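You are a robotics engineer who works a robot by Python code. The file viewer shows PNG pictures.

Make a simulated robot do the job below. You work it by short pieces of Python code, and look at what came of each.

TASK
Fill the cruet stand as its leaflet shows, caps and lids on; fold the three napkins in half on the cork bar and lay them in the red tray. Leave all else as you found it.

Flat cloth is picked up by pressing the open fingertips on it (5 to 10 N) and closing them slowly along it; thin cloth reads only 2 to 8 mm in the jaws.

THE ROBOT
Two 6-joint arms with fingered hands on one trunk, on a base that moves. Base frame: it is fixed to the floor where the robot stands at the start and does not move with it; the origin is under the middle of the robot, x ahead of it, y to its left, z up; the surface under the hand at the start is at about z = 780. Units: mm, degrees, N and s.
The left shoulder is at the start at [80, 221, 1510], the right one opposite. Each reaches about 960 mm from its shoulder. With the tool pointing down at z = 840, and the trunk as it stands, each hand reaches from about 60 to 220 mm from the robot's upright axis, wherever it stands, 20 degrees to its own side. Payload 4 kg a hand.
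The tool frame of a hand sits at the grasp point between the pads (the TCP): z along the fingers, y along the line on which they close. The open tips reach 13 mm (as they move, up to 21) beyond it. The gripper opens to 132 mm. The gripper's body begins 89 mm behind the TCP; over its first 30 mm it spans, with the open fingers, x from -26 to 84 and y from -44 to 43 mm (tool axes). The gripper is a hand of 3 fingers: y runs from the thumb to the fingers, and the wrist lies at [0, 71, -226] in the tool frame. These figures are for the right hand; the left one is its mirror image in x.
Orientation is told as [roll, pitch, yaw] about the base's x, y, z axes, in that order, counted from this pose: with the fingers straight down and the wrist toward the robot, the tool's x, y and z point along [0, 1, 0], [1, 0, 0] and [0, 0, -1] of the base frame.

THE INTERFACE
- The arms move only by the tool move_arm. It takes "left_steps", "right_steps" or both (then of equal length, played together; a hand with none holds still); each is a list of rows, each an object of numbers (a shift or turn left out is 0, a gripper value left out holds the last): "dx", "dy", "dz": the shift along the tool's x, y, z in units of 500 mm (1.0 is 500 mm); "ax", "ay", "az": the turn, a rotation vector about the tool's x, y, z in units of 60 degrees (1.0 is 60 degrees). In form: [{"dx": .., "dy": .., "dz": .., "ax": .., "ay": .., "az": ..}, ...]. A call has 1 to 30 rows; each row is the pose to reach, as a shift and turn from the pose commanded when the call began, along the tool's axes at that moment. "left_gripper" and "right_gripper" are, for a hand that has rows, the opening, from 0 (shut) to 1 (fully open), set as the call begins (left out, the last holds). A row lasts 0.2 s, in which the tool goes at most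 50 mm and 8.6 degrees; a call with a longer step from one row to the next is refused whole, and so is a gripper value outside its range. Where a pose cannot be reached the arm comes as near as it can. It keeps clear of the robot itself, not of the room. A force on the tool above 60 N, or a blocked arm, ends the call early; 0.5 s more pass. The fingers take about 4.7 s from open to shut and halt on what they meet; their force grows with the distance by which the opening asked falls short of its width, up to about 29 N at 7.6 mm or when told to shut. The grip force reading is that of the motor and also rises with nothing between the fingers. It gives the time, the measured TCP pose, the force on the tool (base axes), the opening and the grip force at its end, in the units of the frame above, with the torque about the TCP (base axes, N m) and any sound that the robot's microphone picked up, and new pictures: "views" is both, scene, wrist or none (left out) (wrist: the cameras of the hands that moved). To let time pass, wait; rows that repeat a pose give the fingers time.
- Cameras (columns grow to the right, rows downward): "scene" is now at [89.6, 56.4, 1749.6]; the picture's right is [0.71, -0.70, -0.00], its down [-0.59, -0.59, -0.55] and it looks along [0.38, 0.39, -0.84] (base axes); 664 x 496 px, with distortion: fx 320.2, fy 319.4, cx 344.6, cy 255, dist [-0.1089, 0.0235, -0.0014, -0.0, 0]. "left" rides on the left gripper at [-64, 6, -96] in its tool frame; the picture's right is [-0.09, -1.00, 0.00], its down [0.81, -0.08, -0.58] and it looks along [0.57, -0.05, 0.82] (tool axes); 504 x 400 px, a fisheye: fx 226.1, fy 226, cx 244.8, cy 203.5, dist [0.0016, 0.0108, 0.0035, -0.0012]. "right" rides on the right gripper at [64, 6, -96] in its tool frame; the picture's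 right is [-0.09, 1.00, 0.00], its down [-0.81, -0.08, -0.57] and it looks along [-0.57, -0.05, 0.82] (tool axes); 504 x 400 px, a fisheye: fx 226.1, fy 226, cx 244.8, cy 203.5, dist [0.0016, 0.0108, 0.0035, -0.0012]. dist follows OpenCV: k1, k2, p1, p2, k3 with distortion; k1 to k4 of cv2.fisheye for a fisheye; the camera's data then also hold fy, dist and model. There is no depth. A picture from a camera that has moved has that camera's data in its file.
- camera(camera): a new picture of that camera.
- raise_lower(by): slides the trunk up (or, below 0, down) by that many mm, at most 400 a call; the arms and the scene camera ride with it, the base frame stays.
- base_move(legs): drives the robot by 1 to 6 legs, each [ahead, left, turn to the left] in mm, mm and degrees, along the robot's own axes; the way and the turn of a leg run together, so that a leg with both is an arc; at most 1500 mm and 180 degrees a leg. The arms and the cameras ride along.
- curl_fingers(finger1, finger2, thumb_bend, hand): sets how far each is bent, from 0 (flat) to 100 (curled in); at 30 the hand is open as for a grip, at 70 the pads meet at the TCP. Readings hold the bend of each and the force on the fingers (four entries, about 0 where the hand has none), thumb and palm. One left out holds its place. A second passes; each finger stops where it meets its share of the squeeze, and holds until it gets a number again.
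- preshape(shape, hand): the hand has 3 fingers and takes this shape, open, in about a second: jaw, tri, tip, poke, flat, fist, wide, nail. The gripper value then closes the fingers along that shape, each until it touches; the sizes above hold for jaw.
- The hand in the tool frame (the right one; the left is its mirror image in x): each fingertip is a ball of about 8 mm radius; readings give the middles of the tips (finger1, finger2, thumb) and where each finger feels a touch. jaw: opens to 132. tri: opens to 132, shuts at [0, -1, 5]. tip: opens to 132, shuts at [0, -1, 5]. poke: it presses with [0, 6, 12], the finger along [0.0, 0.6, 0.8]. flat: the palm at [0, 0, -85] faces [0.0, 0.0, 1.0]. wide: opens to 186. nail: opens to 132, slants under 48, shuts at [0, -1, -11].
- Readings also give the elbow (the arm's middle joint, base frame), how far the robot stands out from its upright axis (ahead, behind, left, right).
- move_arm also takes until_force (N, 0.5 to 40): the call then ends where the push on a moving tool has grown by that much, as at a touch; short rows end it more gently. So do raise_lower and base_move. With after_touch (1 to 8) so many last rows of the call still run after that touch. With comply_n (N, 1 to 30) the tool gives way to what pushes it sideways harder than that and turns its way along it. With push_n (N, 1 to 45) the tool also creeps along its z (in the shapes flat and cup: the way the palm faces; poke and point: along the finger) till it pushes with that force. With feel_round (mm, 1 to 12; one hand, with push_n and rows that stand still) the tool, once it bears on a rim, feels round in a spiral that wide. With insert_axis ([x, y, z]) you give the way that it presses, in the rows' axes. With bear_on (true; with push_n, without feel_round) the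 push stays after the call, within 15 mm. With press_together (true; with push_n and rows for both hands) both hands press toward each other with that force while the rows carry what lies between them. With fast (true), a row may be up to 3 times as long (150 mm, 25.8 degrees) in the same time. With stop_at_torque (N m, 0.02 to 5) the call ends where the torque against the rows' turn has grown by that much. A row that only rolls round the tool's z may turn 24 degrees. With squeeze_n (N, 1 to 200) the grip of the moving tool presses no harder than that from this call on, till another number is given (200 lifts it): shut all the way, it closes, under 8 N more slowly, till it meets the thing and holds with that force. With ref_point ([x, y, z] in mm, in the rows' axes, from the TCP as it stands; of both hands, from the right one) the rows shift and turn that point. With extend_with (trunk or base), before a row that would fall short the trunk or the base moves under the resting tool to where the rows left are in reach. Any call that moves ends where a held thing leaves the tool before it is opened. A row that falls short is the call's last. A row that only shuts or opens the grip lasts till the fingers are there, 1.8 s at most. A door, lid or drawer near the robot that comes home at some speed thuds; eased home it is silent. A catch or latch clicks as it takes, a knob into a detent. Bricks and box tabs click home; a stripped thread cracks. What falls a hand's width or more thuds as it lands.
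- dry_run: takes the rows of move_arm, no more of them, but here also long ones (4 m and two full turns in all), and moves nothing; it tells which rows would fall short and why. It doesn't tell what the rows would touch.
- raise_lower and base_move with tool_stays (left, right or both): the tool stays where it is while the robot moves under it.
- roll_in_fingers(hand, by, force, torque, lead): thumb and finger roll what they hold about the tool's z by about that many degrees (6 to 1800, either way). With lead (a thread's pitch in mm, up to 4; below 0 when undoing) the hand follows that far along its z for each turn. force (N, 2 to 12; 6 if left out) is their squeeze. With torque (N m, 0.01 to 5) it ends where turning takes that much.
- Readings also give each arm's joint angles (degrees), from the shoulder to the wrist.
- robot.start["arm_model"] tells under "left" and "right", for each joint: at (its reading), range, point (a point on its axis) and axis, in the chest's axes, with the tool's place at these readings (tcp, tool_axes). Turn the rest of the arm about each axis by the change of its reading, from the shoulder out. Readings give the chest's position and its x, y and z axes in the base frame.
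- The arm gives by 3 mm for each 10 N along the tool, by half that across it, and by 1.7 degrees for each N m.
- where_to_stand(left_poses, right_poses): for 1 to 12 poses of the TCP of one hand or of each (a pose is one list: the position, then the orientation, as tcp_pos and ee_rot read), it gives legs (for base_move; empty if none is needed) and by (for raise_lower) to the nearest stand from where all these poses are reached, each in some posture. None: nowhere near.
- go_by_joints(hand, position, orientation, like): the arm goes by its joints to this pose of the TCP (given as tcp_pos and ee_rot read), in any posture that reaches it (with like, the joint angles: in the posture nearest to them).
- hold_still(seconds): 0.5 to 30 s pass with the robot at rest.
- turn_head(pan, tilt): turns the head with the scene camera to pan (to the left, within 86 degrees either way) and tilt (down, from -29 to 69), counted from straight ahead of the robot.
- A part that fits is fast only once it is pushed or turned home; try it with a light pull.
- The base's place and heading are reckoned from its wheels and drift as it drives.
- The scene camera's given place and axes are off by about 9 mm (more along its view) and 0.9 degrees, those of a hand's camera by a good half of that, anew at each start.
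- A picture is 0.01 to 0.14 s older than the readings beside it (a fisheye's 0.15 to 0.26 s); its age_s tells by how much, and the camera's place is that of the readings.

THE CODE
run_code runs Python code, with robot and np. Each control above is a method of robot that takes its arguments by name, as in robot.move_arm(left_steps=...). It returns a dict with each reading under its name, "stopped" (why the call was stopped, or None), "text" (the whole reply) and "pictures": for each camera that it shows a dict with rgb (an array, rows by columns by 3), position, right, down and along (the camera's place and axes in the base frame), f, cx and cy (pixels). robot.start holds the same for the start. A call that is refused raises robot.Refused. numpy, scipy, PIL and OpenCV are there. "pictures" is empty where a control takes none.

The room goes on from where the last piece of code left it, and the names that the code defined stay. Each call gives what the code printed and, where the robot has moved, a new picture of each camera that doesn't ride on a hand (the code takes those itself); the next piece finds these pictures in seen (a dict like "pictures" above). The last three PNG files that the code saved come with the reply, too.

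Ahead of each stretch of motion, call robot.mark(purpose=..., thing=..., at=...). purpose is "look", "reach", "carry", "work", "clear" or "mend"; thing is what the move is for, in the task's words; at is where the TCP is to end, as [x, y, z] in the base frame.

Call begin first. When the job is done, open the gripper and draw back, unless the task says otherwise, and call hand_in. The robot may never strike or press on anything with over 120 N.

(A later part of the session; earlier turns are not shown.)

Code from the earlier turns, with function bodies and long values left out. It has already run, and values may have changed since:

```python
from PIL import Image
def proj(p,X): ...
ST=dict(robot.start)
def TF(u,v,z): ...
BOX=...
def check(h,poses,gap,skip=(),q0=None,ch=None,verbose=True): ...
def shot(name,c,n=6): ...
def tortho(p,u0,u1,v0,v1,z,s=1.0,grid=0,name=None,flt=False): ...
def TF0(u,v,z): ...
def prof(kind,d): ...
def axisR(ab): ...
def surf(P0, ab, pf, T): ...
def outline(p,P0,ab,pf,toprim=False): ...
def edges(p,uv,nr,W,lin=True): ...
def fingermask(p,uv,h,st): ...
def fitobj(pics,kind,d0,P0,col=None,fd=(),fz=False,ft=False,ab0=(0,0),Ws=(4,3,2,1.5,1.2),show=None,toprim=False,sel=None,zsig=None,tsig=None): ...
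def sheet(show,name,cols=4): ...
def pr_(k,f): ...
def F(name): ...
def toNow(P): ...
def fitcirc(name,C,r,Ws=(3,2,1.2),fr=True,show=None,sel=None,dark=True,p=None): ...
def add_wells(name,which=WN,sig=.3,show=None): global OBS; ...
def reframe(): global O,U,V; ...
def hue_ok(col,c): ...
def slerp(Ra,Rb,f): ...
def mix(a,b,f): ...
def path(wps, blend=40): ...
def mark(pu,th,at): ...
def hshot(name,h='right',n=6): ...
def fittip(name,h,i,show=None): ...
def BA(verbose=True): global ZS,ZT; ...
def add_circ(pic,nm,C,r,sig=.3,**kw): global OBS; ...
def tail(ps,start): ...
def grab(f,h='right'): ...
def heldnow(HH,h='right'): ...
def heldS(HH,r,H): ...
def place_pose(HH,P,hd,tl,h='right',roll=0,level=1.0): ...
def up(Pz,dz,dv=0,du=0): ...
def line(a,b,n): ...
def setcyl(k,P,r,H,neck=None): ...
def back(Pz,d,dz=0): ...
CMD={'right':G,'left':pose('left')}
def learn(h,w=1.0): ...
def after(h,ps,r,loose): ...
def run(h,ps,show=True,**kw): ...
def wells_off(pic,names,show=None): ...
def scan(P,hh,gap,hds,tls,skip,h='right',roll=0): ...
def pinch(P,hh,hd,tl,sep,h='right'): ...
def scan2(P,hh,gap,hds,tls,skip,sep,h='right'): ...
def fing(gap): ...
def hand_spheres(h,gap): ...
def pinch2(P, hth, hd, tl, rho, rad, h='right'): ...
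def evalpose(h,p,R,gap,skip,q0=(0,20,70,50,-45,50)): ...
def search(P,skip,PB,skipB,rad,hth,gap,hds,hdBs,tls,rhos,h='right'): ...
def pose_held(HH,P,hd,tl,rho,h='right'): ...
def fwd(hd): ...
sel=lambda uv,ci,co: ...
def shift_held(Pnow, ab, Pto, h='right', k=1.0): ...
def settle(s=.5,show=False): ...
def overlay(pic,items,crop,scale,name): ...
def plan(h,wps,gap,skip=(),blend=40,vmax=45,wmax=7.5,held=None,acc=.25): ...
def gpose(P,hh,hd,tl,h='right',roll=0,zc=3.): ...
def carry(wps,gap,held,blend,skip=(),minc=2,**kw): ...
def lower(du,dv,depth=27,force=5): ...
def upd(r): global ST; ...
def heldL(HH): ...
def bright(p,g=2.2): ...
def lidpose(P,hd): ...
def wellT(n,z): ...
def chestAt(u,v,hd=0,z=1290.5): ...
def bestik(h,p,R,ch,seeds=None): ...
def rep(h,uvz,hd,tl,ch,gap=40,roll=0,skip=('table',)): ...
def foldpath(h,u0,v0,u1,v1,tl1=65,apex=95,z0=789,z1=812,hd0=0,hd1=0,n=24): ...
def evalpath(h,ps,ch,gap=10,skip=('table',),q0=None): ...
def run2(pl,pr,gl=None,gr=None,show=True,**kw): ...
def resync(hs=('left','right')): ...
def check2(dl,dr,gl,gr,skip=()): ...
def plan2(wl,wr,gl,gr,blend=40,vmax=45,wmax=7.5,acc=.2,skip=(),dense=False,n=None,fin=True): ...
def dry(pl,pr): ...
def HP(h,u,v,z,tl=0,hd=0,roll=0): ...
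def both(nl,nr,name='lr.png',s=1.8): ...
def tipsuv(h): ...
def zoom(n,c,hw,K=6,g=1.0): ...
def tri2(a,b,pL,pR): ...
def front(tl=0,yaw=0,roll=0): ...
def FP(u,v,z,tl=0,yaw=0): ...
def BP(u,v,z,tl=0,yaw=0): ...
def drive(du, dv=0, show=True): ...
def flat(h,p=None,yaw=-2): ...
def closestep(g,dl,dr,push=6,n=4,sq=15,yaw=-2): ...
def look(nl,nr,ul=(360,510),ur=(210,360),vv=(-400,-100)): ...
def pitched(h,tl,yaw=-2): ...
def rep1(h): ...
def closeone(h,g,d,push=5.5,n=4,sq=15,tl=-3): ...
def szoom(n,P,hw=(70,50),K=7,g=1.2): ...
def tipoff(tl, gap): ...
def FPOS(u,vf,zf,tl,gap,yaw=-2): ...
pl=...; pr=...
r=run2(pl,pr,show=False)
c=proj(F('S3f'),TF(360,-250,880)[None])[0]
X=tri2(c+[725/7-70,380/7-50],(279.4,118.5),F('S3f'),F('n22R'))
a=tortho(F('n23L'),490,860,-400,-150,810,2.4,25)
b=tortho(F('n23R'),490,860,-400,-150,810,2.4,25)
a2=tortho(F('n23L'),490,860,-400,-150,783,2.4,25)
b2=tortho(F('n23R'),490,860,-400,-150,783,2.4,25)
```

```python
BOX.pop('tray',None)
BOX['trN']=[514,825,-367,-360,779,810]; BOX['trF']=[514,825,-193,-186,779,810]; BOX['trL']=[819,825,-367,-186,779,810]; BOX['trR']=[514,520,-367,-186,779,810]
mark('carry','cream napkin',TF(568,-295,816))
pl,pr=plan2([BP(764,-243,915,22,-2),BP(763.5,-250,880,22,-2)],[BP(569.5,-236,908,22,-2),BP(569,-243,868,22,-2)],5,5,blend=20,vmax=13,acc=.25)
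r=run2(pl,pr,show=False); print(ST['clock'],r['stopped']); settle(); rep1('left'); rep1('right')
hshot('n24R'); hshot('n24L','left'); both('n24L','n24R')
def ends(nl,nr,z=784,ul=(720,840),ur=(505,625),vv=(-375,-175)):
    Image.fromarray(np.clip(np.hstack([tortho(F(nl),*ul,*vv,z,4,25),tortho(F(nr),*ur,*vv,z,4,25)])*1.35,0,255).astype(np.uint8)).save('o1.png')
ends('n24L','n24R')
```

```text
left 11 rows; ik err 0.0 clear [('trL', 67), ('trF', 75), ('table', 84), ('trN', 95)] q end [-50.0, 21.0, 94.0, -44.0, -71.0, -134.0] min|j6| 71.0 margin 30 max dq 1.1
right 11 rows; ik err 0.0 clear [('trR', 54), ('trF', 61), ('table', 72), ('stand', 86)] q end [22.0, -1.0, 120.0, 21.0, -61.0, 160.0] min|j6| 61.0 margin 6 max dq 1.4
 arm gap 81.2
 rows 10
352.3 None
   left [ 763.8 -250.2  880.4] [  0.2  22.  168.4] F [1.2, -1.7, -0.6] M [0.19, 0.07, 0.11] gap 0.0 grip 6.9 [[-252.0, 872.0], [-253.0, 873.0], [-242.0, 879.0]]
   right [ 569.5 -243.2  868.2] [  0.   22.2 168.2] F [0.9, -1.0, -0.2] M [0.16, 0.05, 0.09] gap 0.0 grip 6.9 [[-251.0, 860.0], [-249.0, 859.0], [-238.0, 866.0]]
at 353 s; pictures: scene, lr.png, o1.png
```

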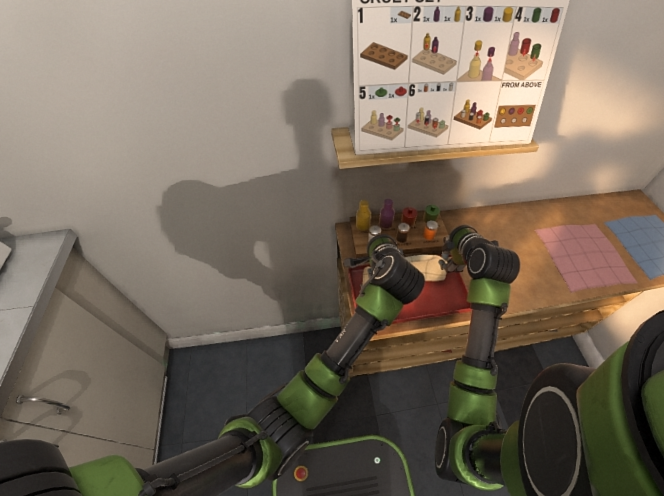

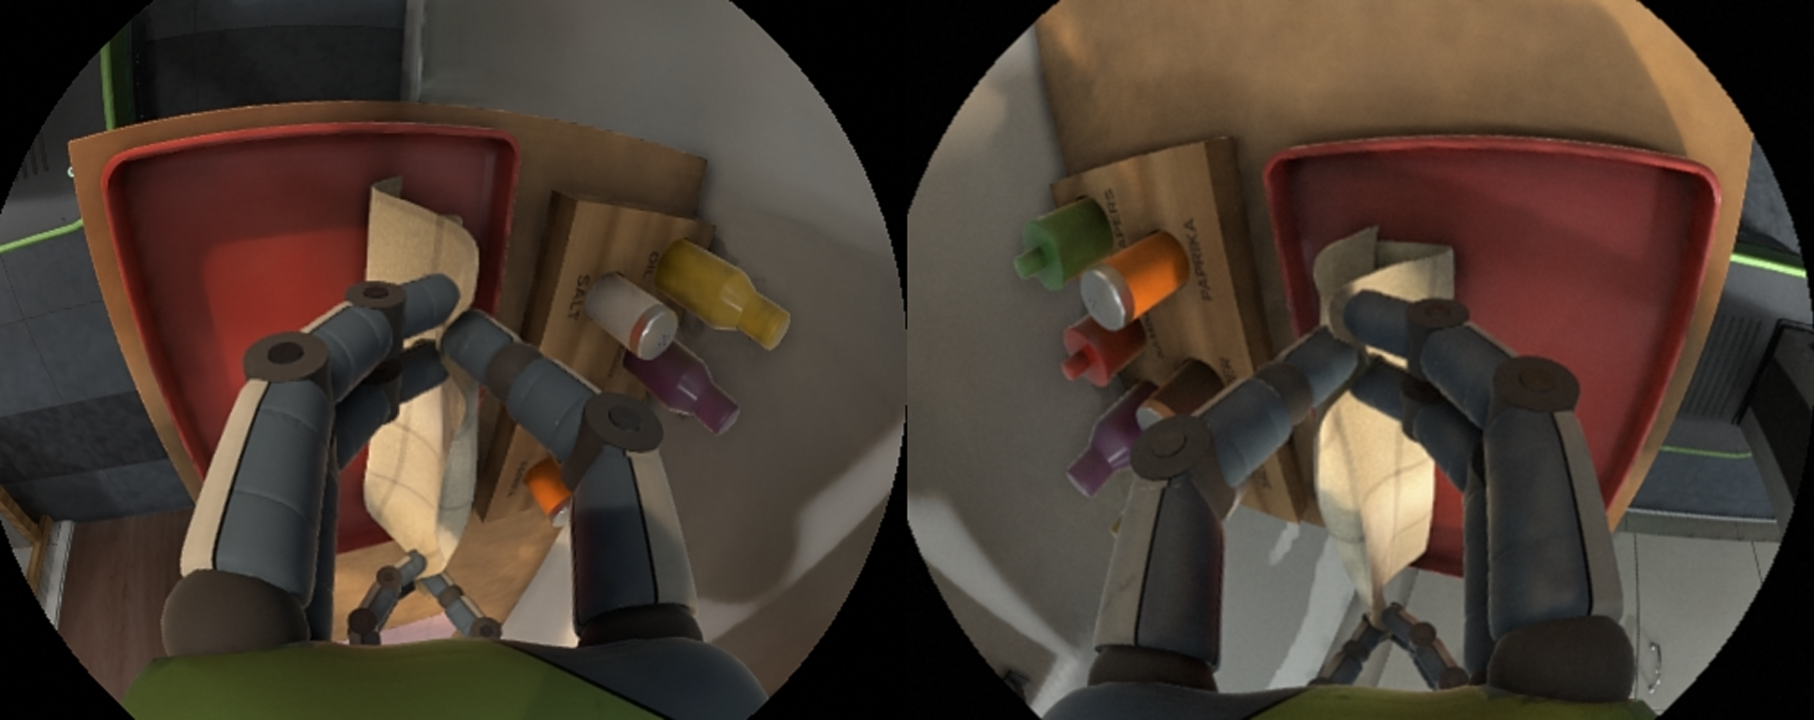

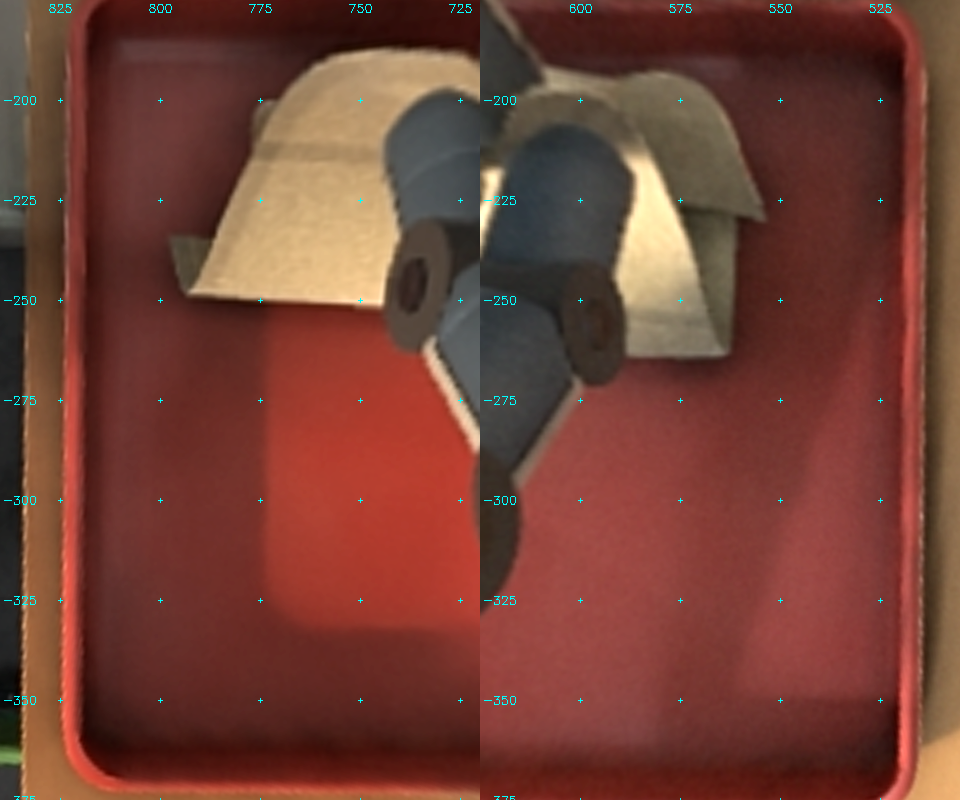

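```python
pl,pr=plan2([BP(763.5,-275,866,26,-2),BP(763.5,-303,840,33,-2),BP(763.5,-316,821,36,-2)],[BP(569,-268,856,26,-2),BP(569,-297,834,33,-2),BP(569,-311,818,36,-2)],5,5,blend=20,vmax=11,acc=.25)
r=run2(pl,pr,show=False); print(ST['clock'],r['stopped']); settle(); rep1('left'); rep1('right')
hshot('n25R'); hshot('n25L','left'); both('n25L','n25R'); ends('n25L','n25R')
```

```text
left 11 rows; ik err 0.0 clear [('trN', 2), ('table', 24), ('trL', 34), ('trF', 75)] q end [-61.0, 8.0, 95.0, -67.0, -64.0, -112.0] min|j6| 64.0 margin 38 max dq 2.6
right 11 rows; ik err 0.0 clear [('trN', 1), ('table', 21), ('trR', 29), ('trF', 61)] q end [31.0, -19.0, 122.0, 49.0, -39.0, 131.0] min|j6| 39.0 margin 12 max dq 4.4
 arm gap 73.4
 rows 11
355.5 None
   left [ 763.4 -315.8  820.8] [  0.   35.9 168.3] F [2.0, -2.9, -1.1] M [0.27, 0.03, 0.27] gap 0.0 grip 6.8 [[-315.0, 812.0], [-317.0, 813.0], [-307.0, 822.0]]
   right [ 568.8 -310.8  817.8] [1.000e-01 3.580e+01 1.684e+02] F [-0.1, -0.9, -0.5] M [0.1, -0.11, 0.1] gap 0.0 grip 6.7 [[-316.0, 808.0], [-314.0, 808.0], [-306.0, 816.0]]
at 356 s; pictures: scene, lr.png, o1.png
```

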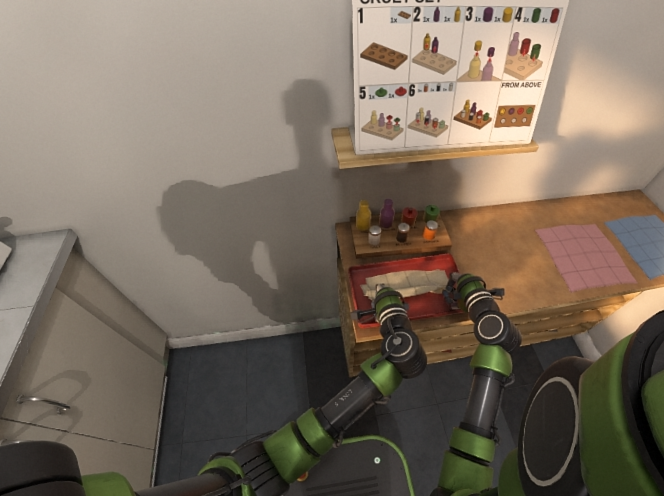

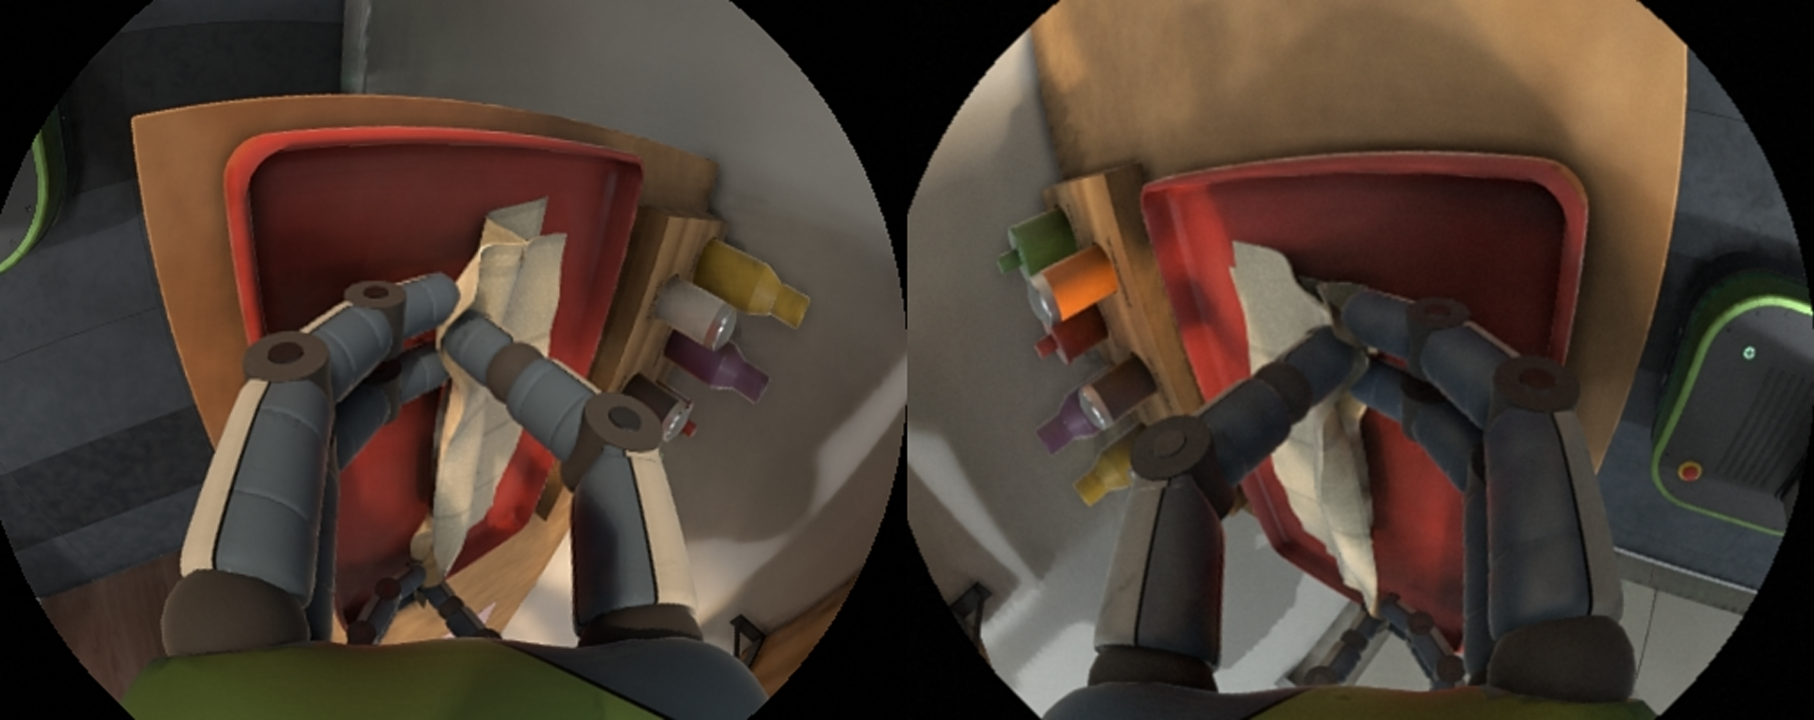

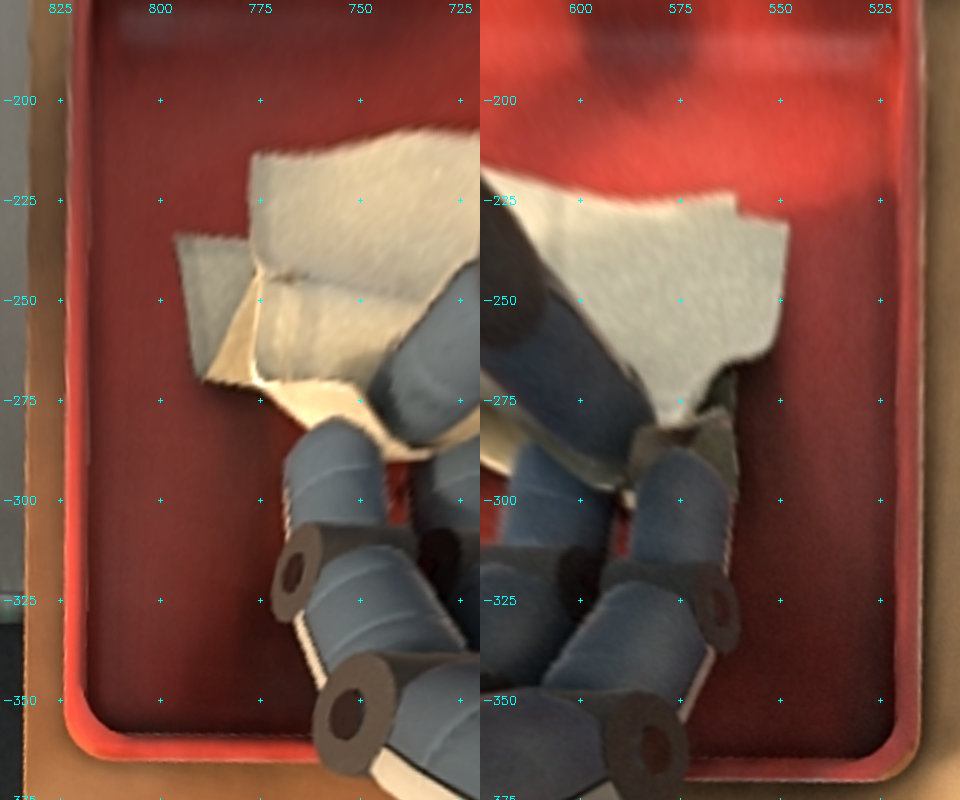

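```python
mark('mend','cream napkin',TF(571,-297,819))
pl,pr=plan2([BP(765,-317,824,36,-2),BP(766,-320,827,36,-2),BP(766,-322,828,36,-2)],[BP(570,-285,850,30,-2),BP(571,-250,870,24,-2),BP(572,-228,872,22,-2)],5,5,blend=20,vmax=14,acc=.25,fin=False)
r=run2(pl,pr,show=False); print(ST['clock'],r['stopped']); settle(); rep1('left'); rep1('right')
hshot('n26R'); hshot('n26L','left'); both('n26L','n26R'); ends('n26L','n26R')
```

```text
left 13 rows; ik err 0.0 clear [('trN', 2), ('table', 24), ('trL', 33), ('trF', 104)] q end [-61.0, 8.0, 96.0, -67.0, -65.0, -113.0] min|j6| 64.0 margin 46 max dq 0.2
right 13 rows; ik err 0.0 clear [('trN', 2), ('table', 21), ('trR', 29), ('trF', 58)] q end [21.0, 2.0, 118.0, 19.0, -61.0, 161.0] min|j6| 39.0 margin 11 max dq 4.5
 arm gap 44.7
 rows 9
358.3 None
   left [ 762.2 -320.6  830. ] [  0.5  36.1 168.4] F [4.9, -14.1, 0.5] M [0.18, -0.14, 0.23] gap 0.0 grip 7.1 [[-320.0, 821.0], [-321.0, 823.0], [-311.0, 830.0]]
   right [ 576.  -229.4  870.6] [ -0.6  21.8 168.5] F [-4.1, 11.5, -2.2] M [0.11, -0.01, 0.11] gap 0.0 grip 6.8 [[-237.0, 863.0], [-240.0, 857.0], [-225.0, 868.0]]
at 359 s; pictures: scene, lr.png, o1.png
```

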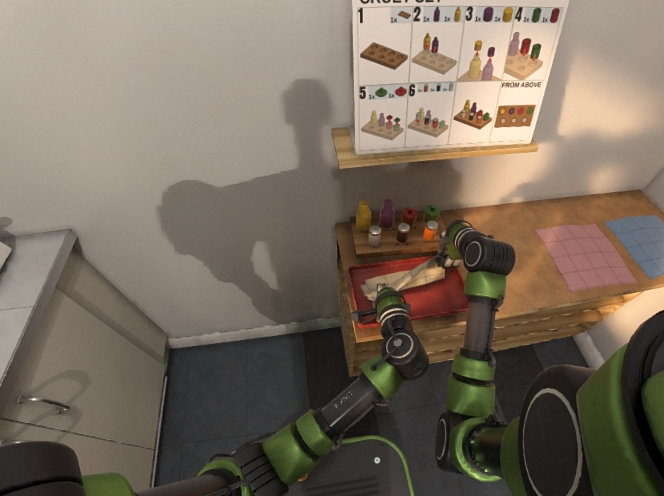

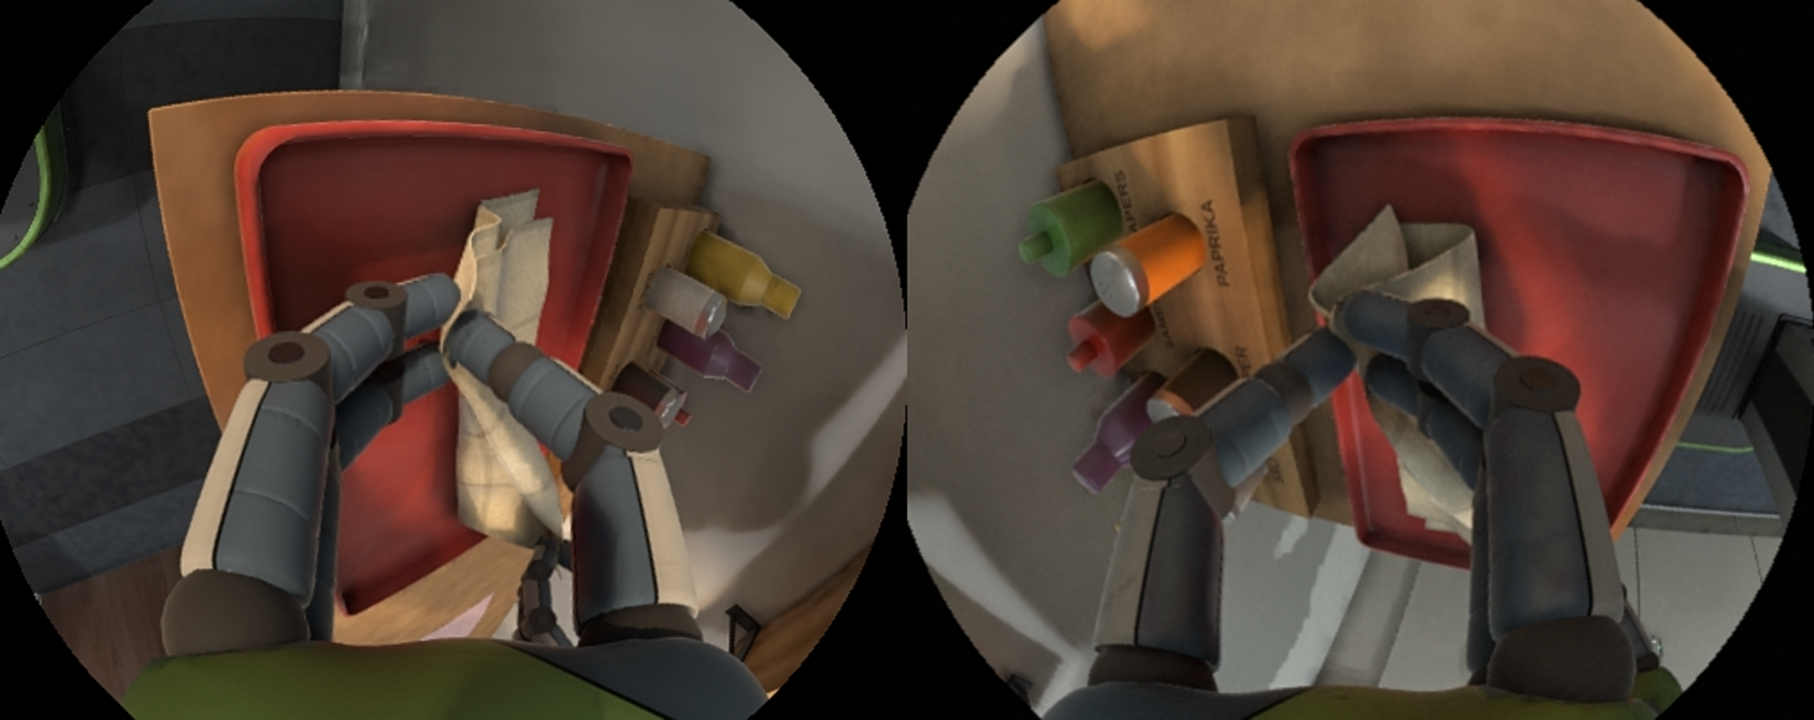

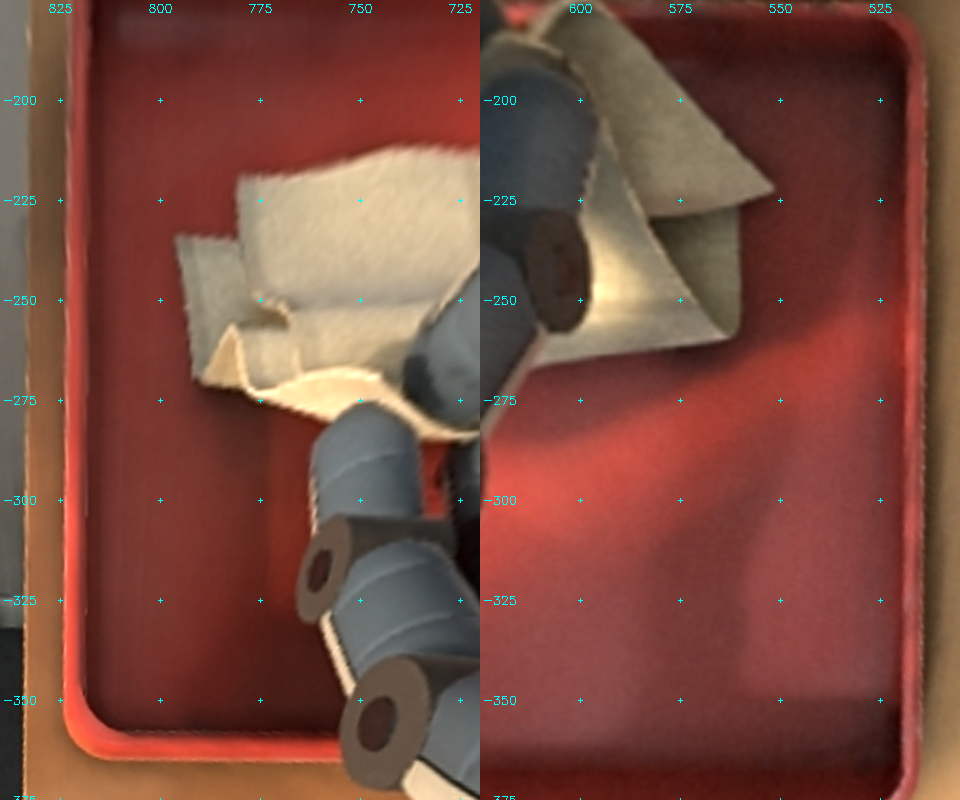

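```python
pl,pr=plan2([BP(765,-322,827,36,-2),BP(765,-323,827,36,-2),BP(765,-324,827,36,-2)],[BP(579,-250,858,26,-2),BP(574,-283,836,33,-2),BP(571,-302,818,36,-2)],5,5,blend=20,vmax=12,acc=.25)
r=run2(pl,pr,show=False); print(ST['clock'],r['stopped']); settle(); rep1('left'); rep1('right')
hshot('n27R'); hshot('n27L','left'); both('n27L','n27R'); ends('n27L','n27R')
```

```text
left 12 rows; ik err 0.0 clear [('trN', 5), ('table', 30), ('trL', 33), ('trF', 111)] q end [-62.0, 8.0, 96.0, -67.0, -66.0, -113.0] min|j6| 65.0 margin 45 max dq 0.1
right 12 rows; ik err 0.0 clear [('trN', 4), ('table', 21), ('trR', 31), ('trF', 57)] q end [30.0, -18.0, 121.0, 47.0, -39.0, 132.0] min|j6| 39.0 margin 11 max dq 4.0
 arm gap 44.4
 rows 11
361.3 None
   left [ 764.8 -324.3  826.6] [  0.   35.9 168.3] F [2.0, -2.9, -1.6] M [0.25, -0.01, 0.24] gap 0.0 grip 6.8 [[-324.0, 818.0], [-325.0, 820.0], [-315.0, 826.0]]
   right [ 570.4 -301.3  818.6] [  0.3  35.9 168.5] F [0.0, -0.6, 0.2] M [0.1, 0.01, 0.11] gap 0.0 grip 6.7 [[-307.0, 809.0], [-304.0, 808.0], [-296.0, 818.0]]
at 362 s; pictures: scene, lr.png, o1.png
```

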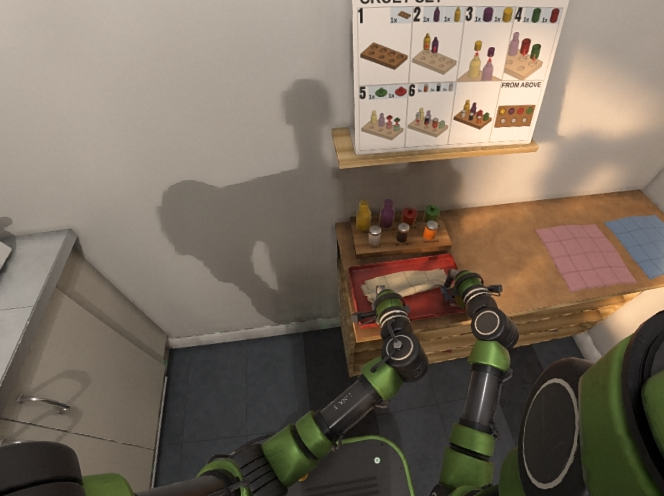

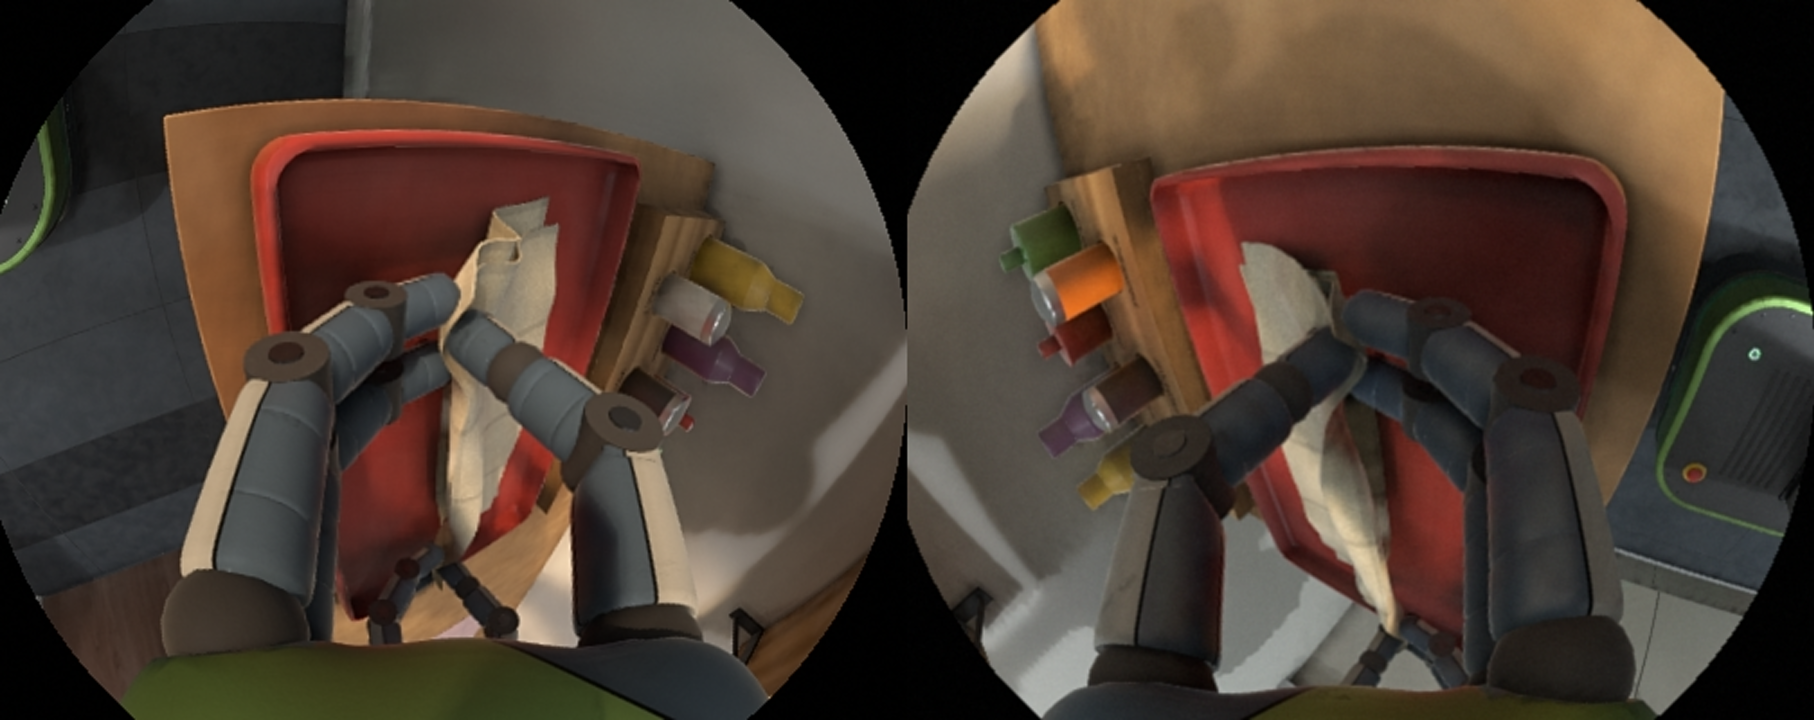

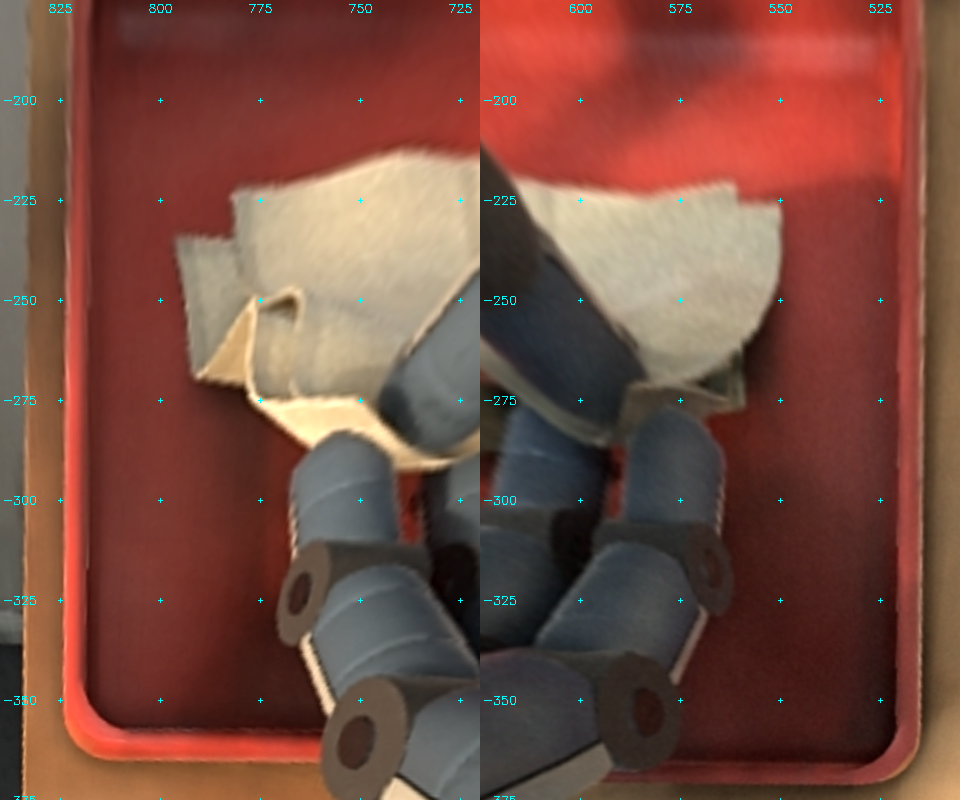

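```python
mark('clear','cream napkin',TF(570,-330,870))
a,b=CMD['left'],CMD['right']
pl=[up(a,1.5),up(a,3),up(a,3.5)]; pr=[up(b,1.5),up(b,3),up(b,3.5)]
check('left',pl[-1:],20); check('right',pr[-1:],20)
r=run2(pl,pr,gl=20,gr=20,show=False); rep1('left'); rep1('right')
a,b=CMD['left'],CMD['right']
pl,pr=plan2([back(a,25),BP(765,-320,885,25,-2)],[back(b,25),BP(570,-315,885,25,-2)],20,20,blend=15,vmax=20)
r=run2(pl,pr,show=False); settle(); rep1('left'); rep1('right')
hshot('n28R'); hshot('n28L','left'); both('n28L','n28R'); shot('S4b','scene',10)
Image.fromarray(szoom('S4b',TF(670,-270,790),g=1.4)).save('z1.png')
a=tortho(F('n28L'),510,830,-375,-175,785,2.8,25); b=tortho(F('n28R'),510,830,-375,-175,785,2.8,25)
Image.fromarray(np.clip(np.hstack([a,b])*1.3,0,255).astype(np.uint8)).save('o1.png')
```

```text
left 1 rows; ik err 0.0 clear [('trN', 4), ('table', 29), ('trL', 34), ('trF', 109)] q end [-62.0, 8.0, 97.0, -67.0, -66.0, -113.0] min|j6| 66.0 margin 45 max dq 0
right 1 rows; ik err 0.0 clear [('trN', 5), ('table', 20), ('trR', 31), ('trF', 85)] q end [30.0, -18.0, 121.0, 46.0, -39.0, 133.0] min|j6| 39.0 margin 26 max dq 0
   left [ 765.5 -324.1  830.2] [  0.   35.9 168.3] F [1.8, -2.4, -1.4] M [0.24, -0.02, 0.24] gap 21.6 grip 0.1 [[-334.0, 816.0], [-336.0, 816.0], [-307.0, 839.0]]
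   right [ 570.1 -301.   821.6] [  0.2  35.9 168.4] F [-0.1, -1.1, -0.7] M [0.08, -0.14, 0.1] gap 20.0 grip 0.0 [[-313.0, 808.0], [-312.0, 807.0], [-283.0, 829.0]]
left 9 rows; ik err 0.0 clear [('trN', 4), ('table', 29), ('trL', 34), ('trF', 109)] q end [-58.0, 14.0, 104.0, -51.0, -75.0, -130.0] min|j6| 66.0 margin 40 max dq 3.0
right 9 rows; ik err 0.0 clear [('trN', 5), ('table', 20), ('trR', 31), ('trF', 85)] q end [28.0, -11.0, 132.0, 27.0, -62.0, 154.0] min|j6| 39.0 margin 15 max dq 4.2
 arm gap 66.0
 rows 6
   left [ 764.6 -319.7  884.6] [  0.   25.3 168.4] F [0.8, -2.3, -1.7] M [0.26, -0.09, 0.19] gap 21.6 grip 0.0 [[-333.0, 872.0], [-334.0, 873.0], [-301.0, 890.0]]
   right [ 569.4 -314.7  884.8] [-1.000e-01  2.520e+01  1.684e+02] F [0.0, -1.3, 0.2] M [0.15, -0.03, 0.08] gap 20.4 grip 0.1 [[-329.0, 873.0], [-328.0, 872.0], [-295.0, 889.0]]
at 365 s; pictures: scene, lr.png, z1.png, o1.png
```

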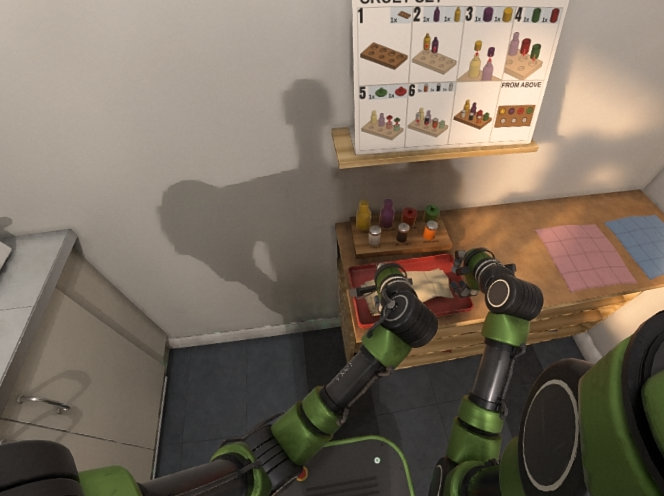

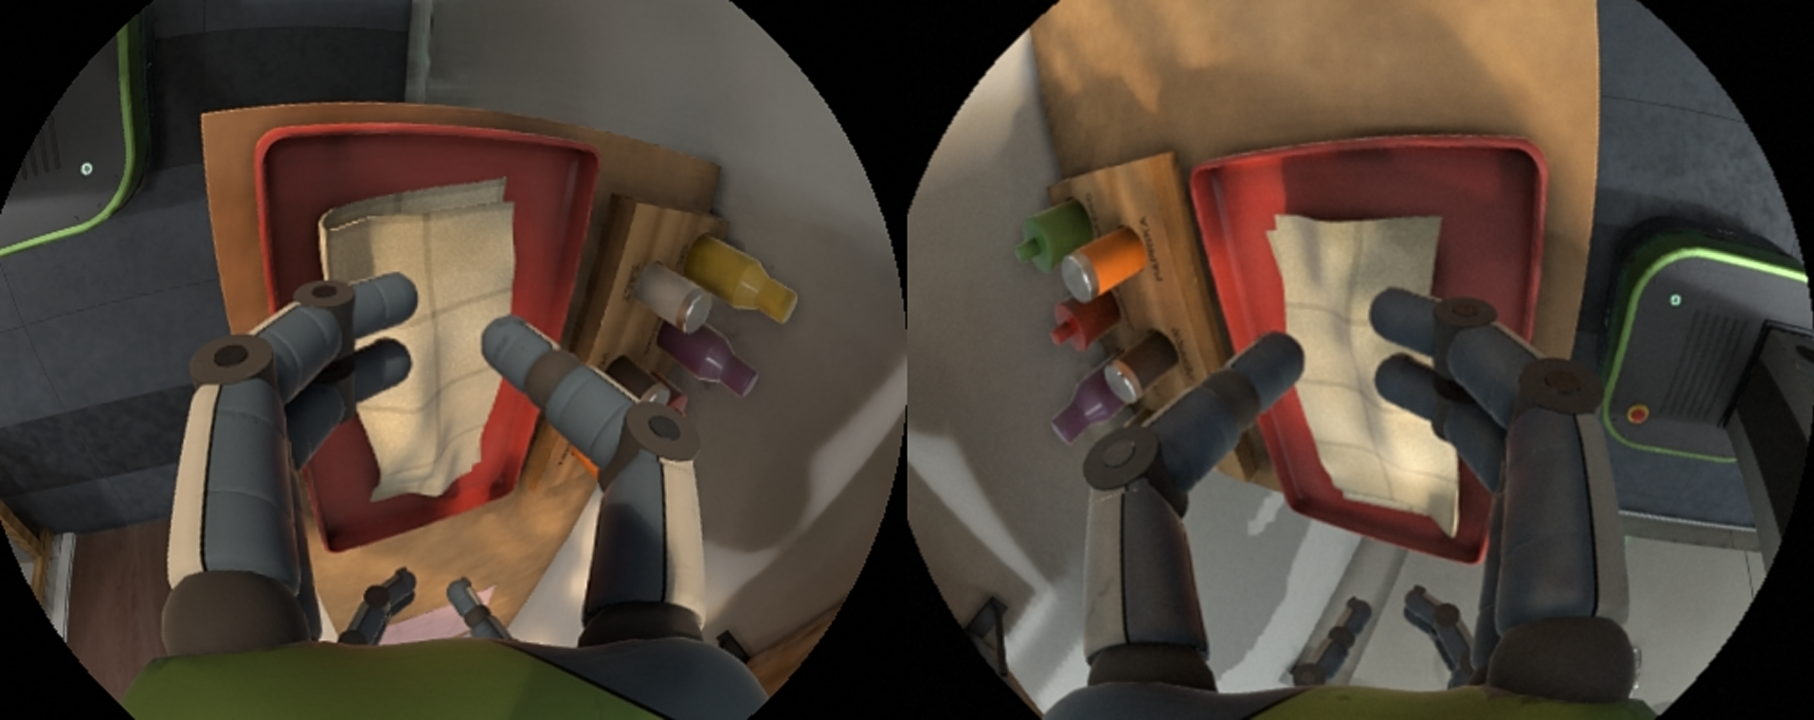

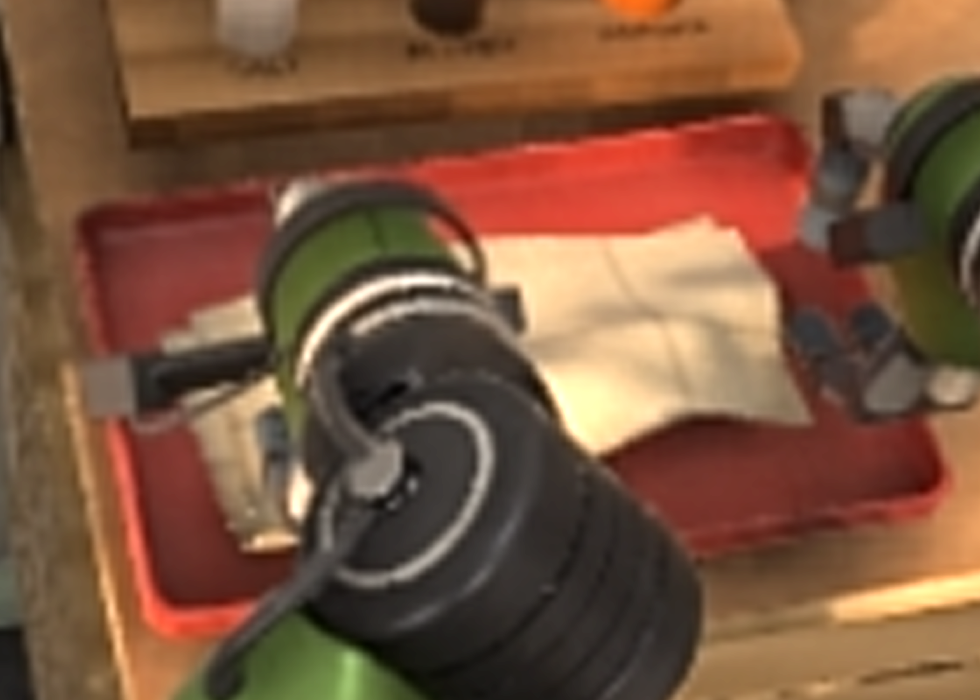

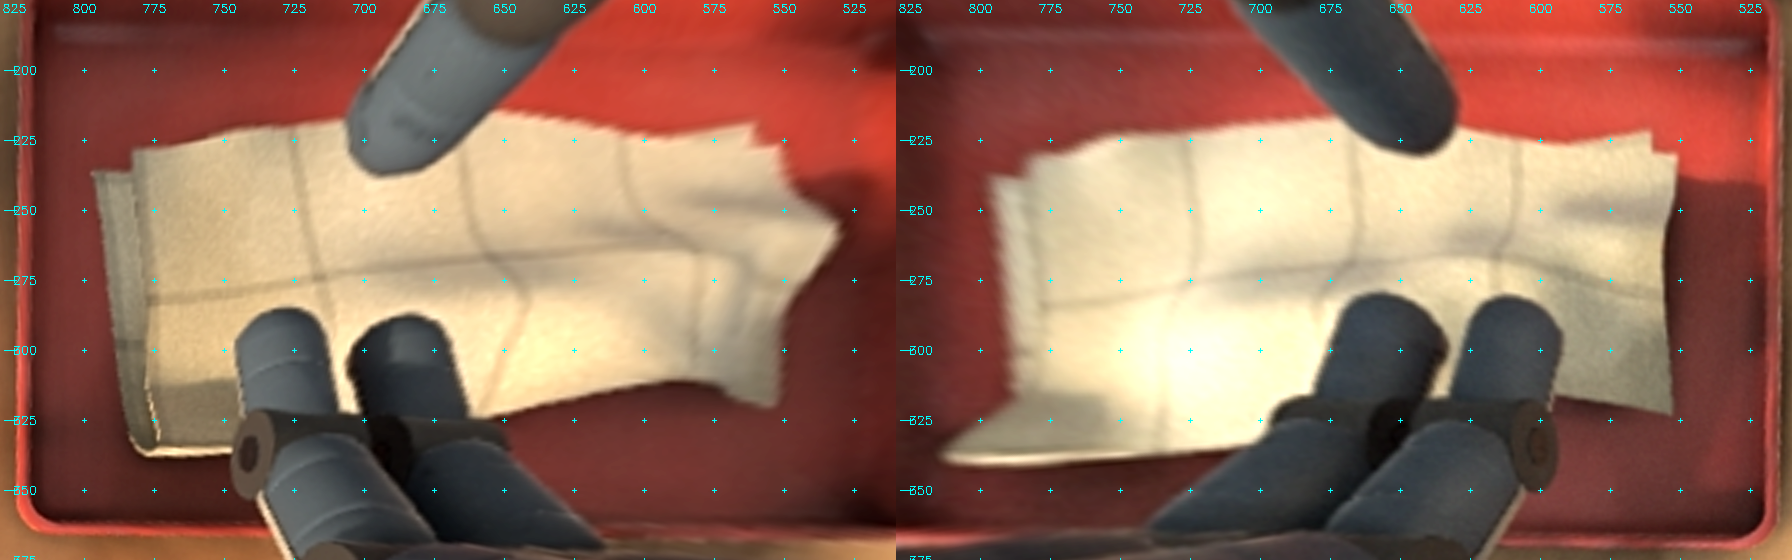

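```python
mark('reach','pink napkin',TF(-22,-254,795))
drive(-587)
shot('S5a','scene',8); hshot('k0R'); hshot('k0L','left')
a=tortho(F('k0L'),-70,230,-400,-100,780.5,3,25); b=tortho(F('k0R'),-70,230,-400,-100,780.5,3,25)
Image.fromarray(np.hstack([a,b])).save('o1.png')
Image.fromarray(tortho(F('S5a'),490,850,-400,-150,785,4,25)).save('o2.png')
```

```text
None base [ 348.  -797.2    0. ] -0.312614040481483
t=368.9 stopped=None
 left: uvz [ 180.1 -317.3  884.4] rot [0.0, 25.3, 168.5] F [1.6, -2.0, -1.6] M [0.25, 0.01, 0.16] gap 21.6 grip 0.0 tips [[-12.1, 17.4, 5.6], [12.1, 17.2, 4.6], [0.6, -18.8, 3.2]] ff [0.0, 0.0, 0.0, 0.0, 0.0, 0.1] q [-57.9, 13.6, 0.0, 103.8, -51.5, -75.2, -130.1]
 right: uvz [ -15.1 -311.9  884.9] rot [-0.1, 25.2, 168.5] F [0.7, -0.7, -0.2] M [0.09, 0.05, 0.03] gap 20.4 grip 0.0 tips [[11.8, 17.4, 4.9], [-12.0, 17.9, 5.4], [0.0, -19.4, 4.5]] ff [0.0, 0.1, 0.0, 0.1, 0.1, 0.1] q [28.5, -11.1, 0.0, 132.3, 27.9, -61.6, 153.8] 
 []
at 369 s; pictures: scene, o1.png, o2.png
```

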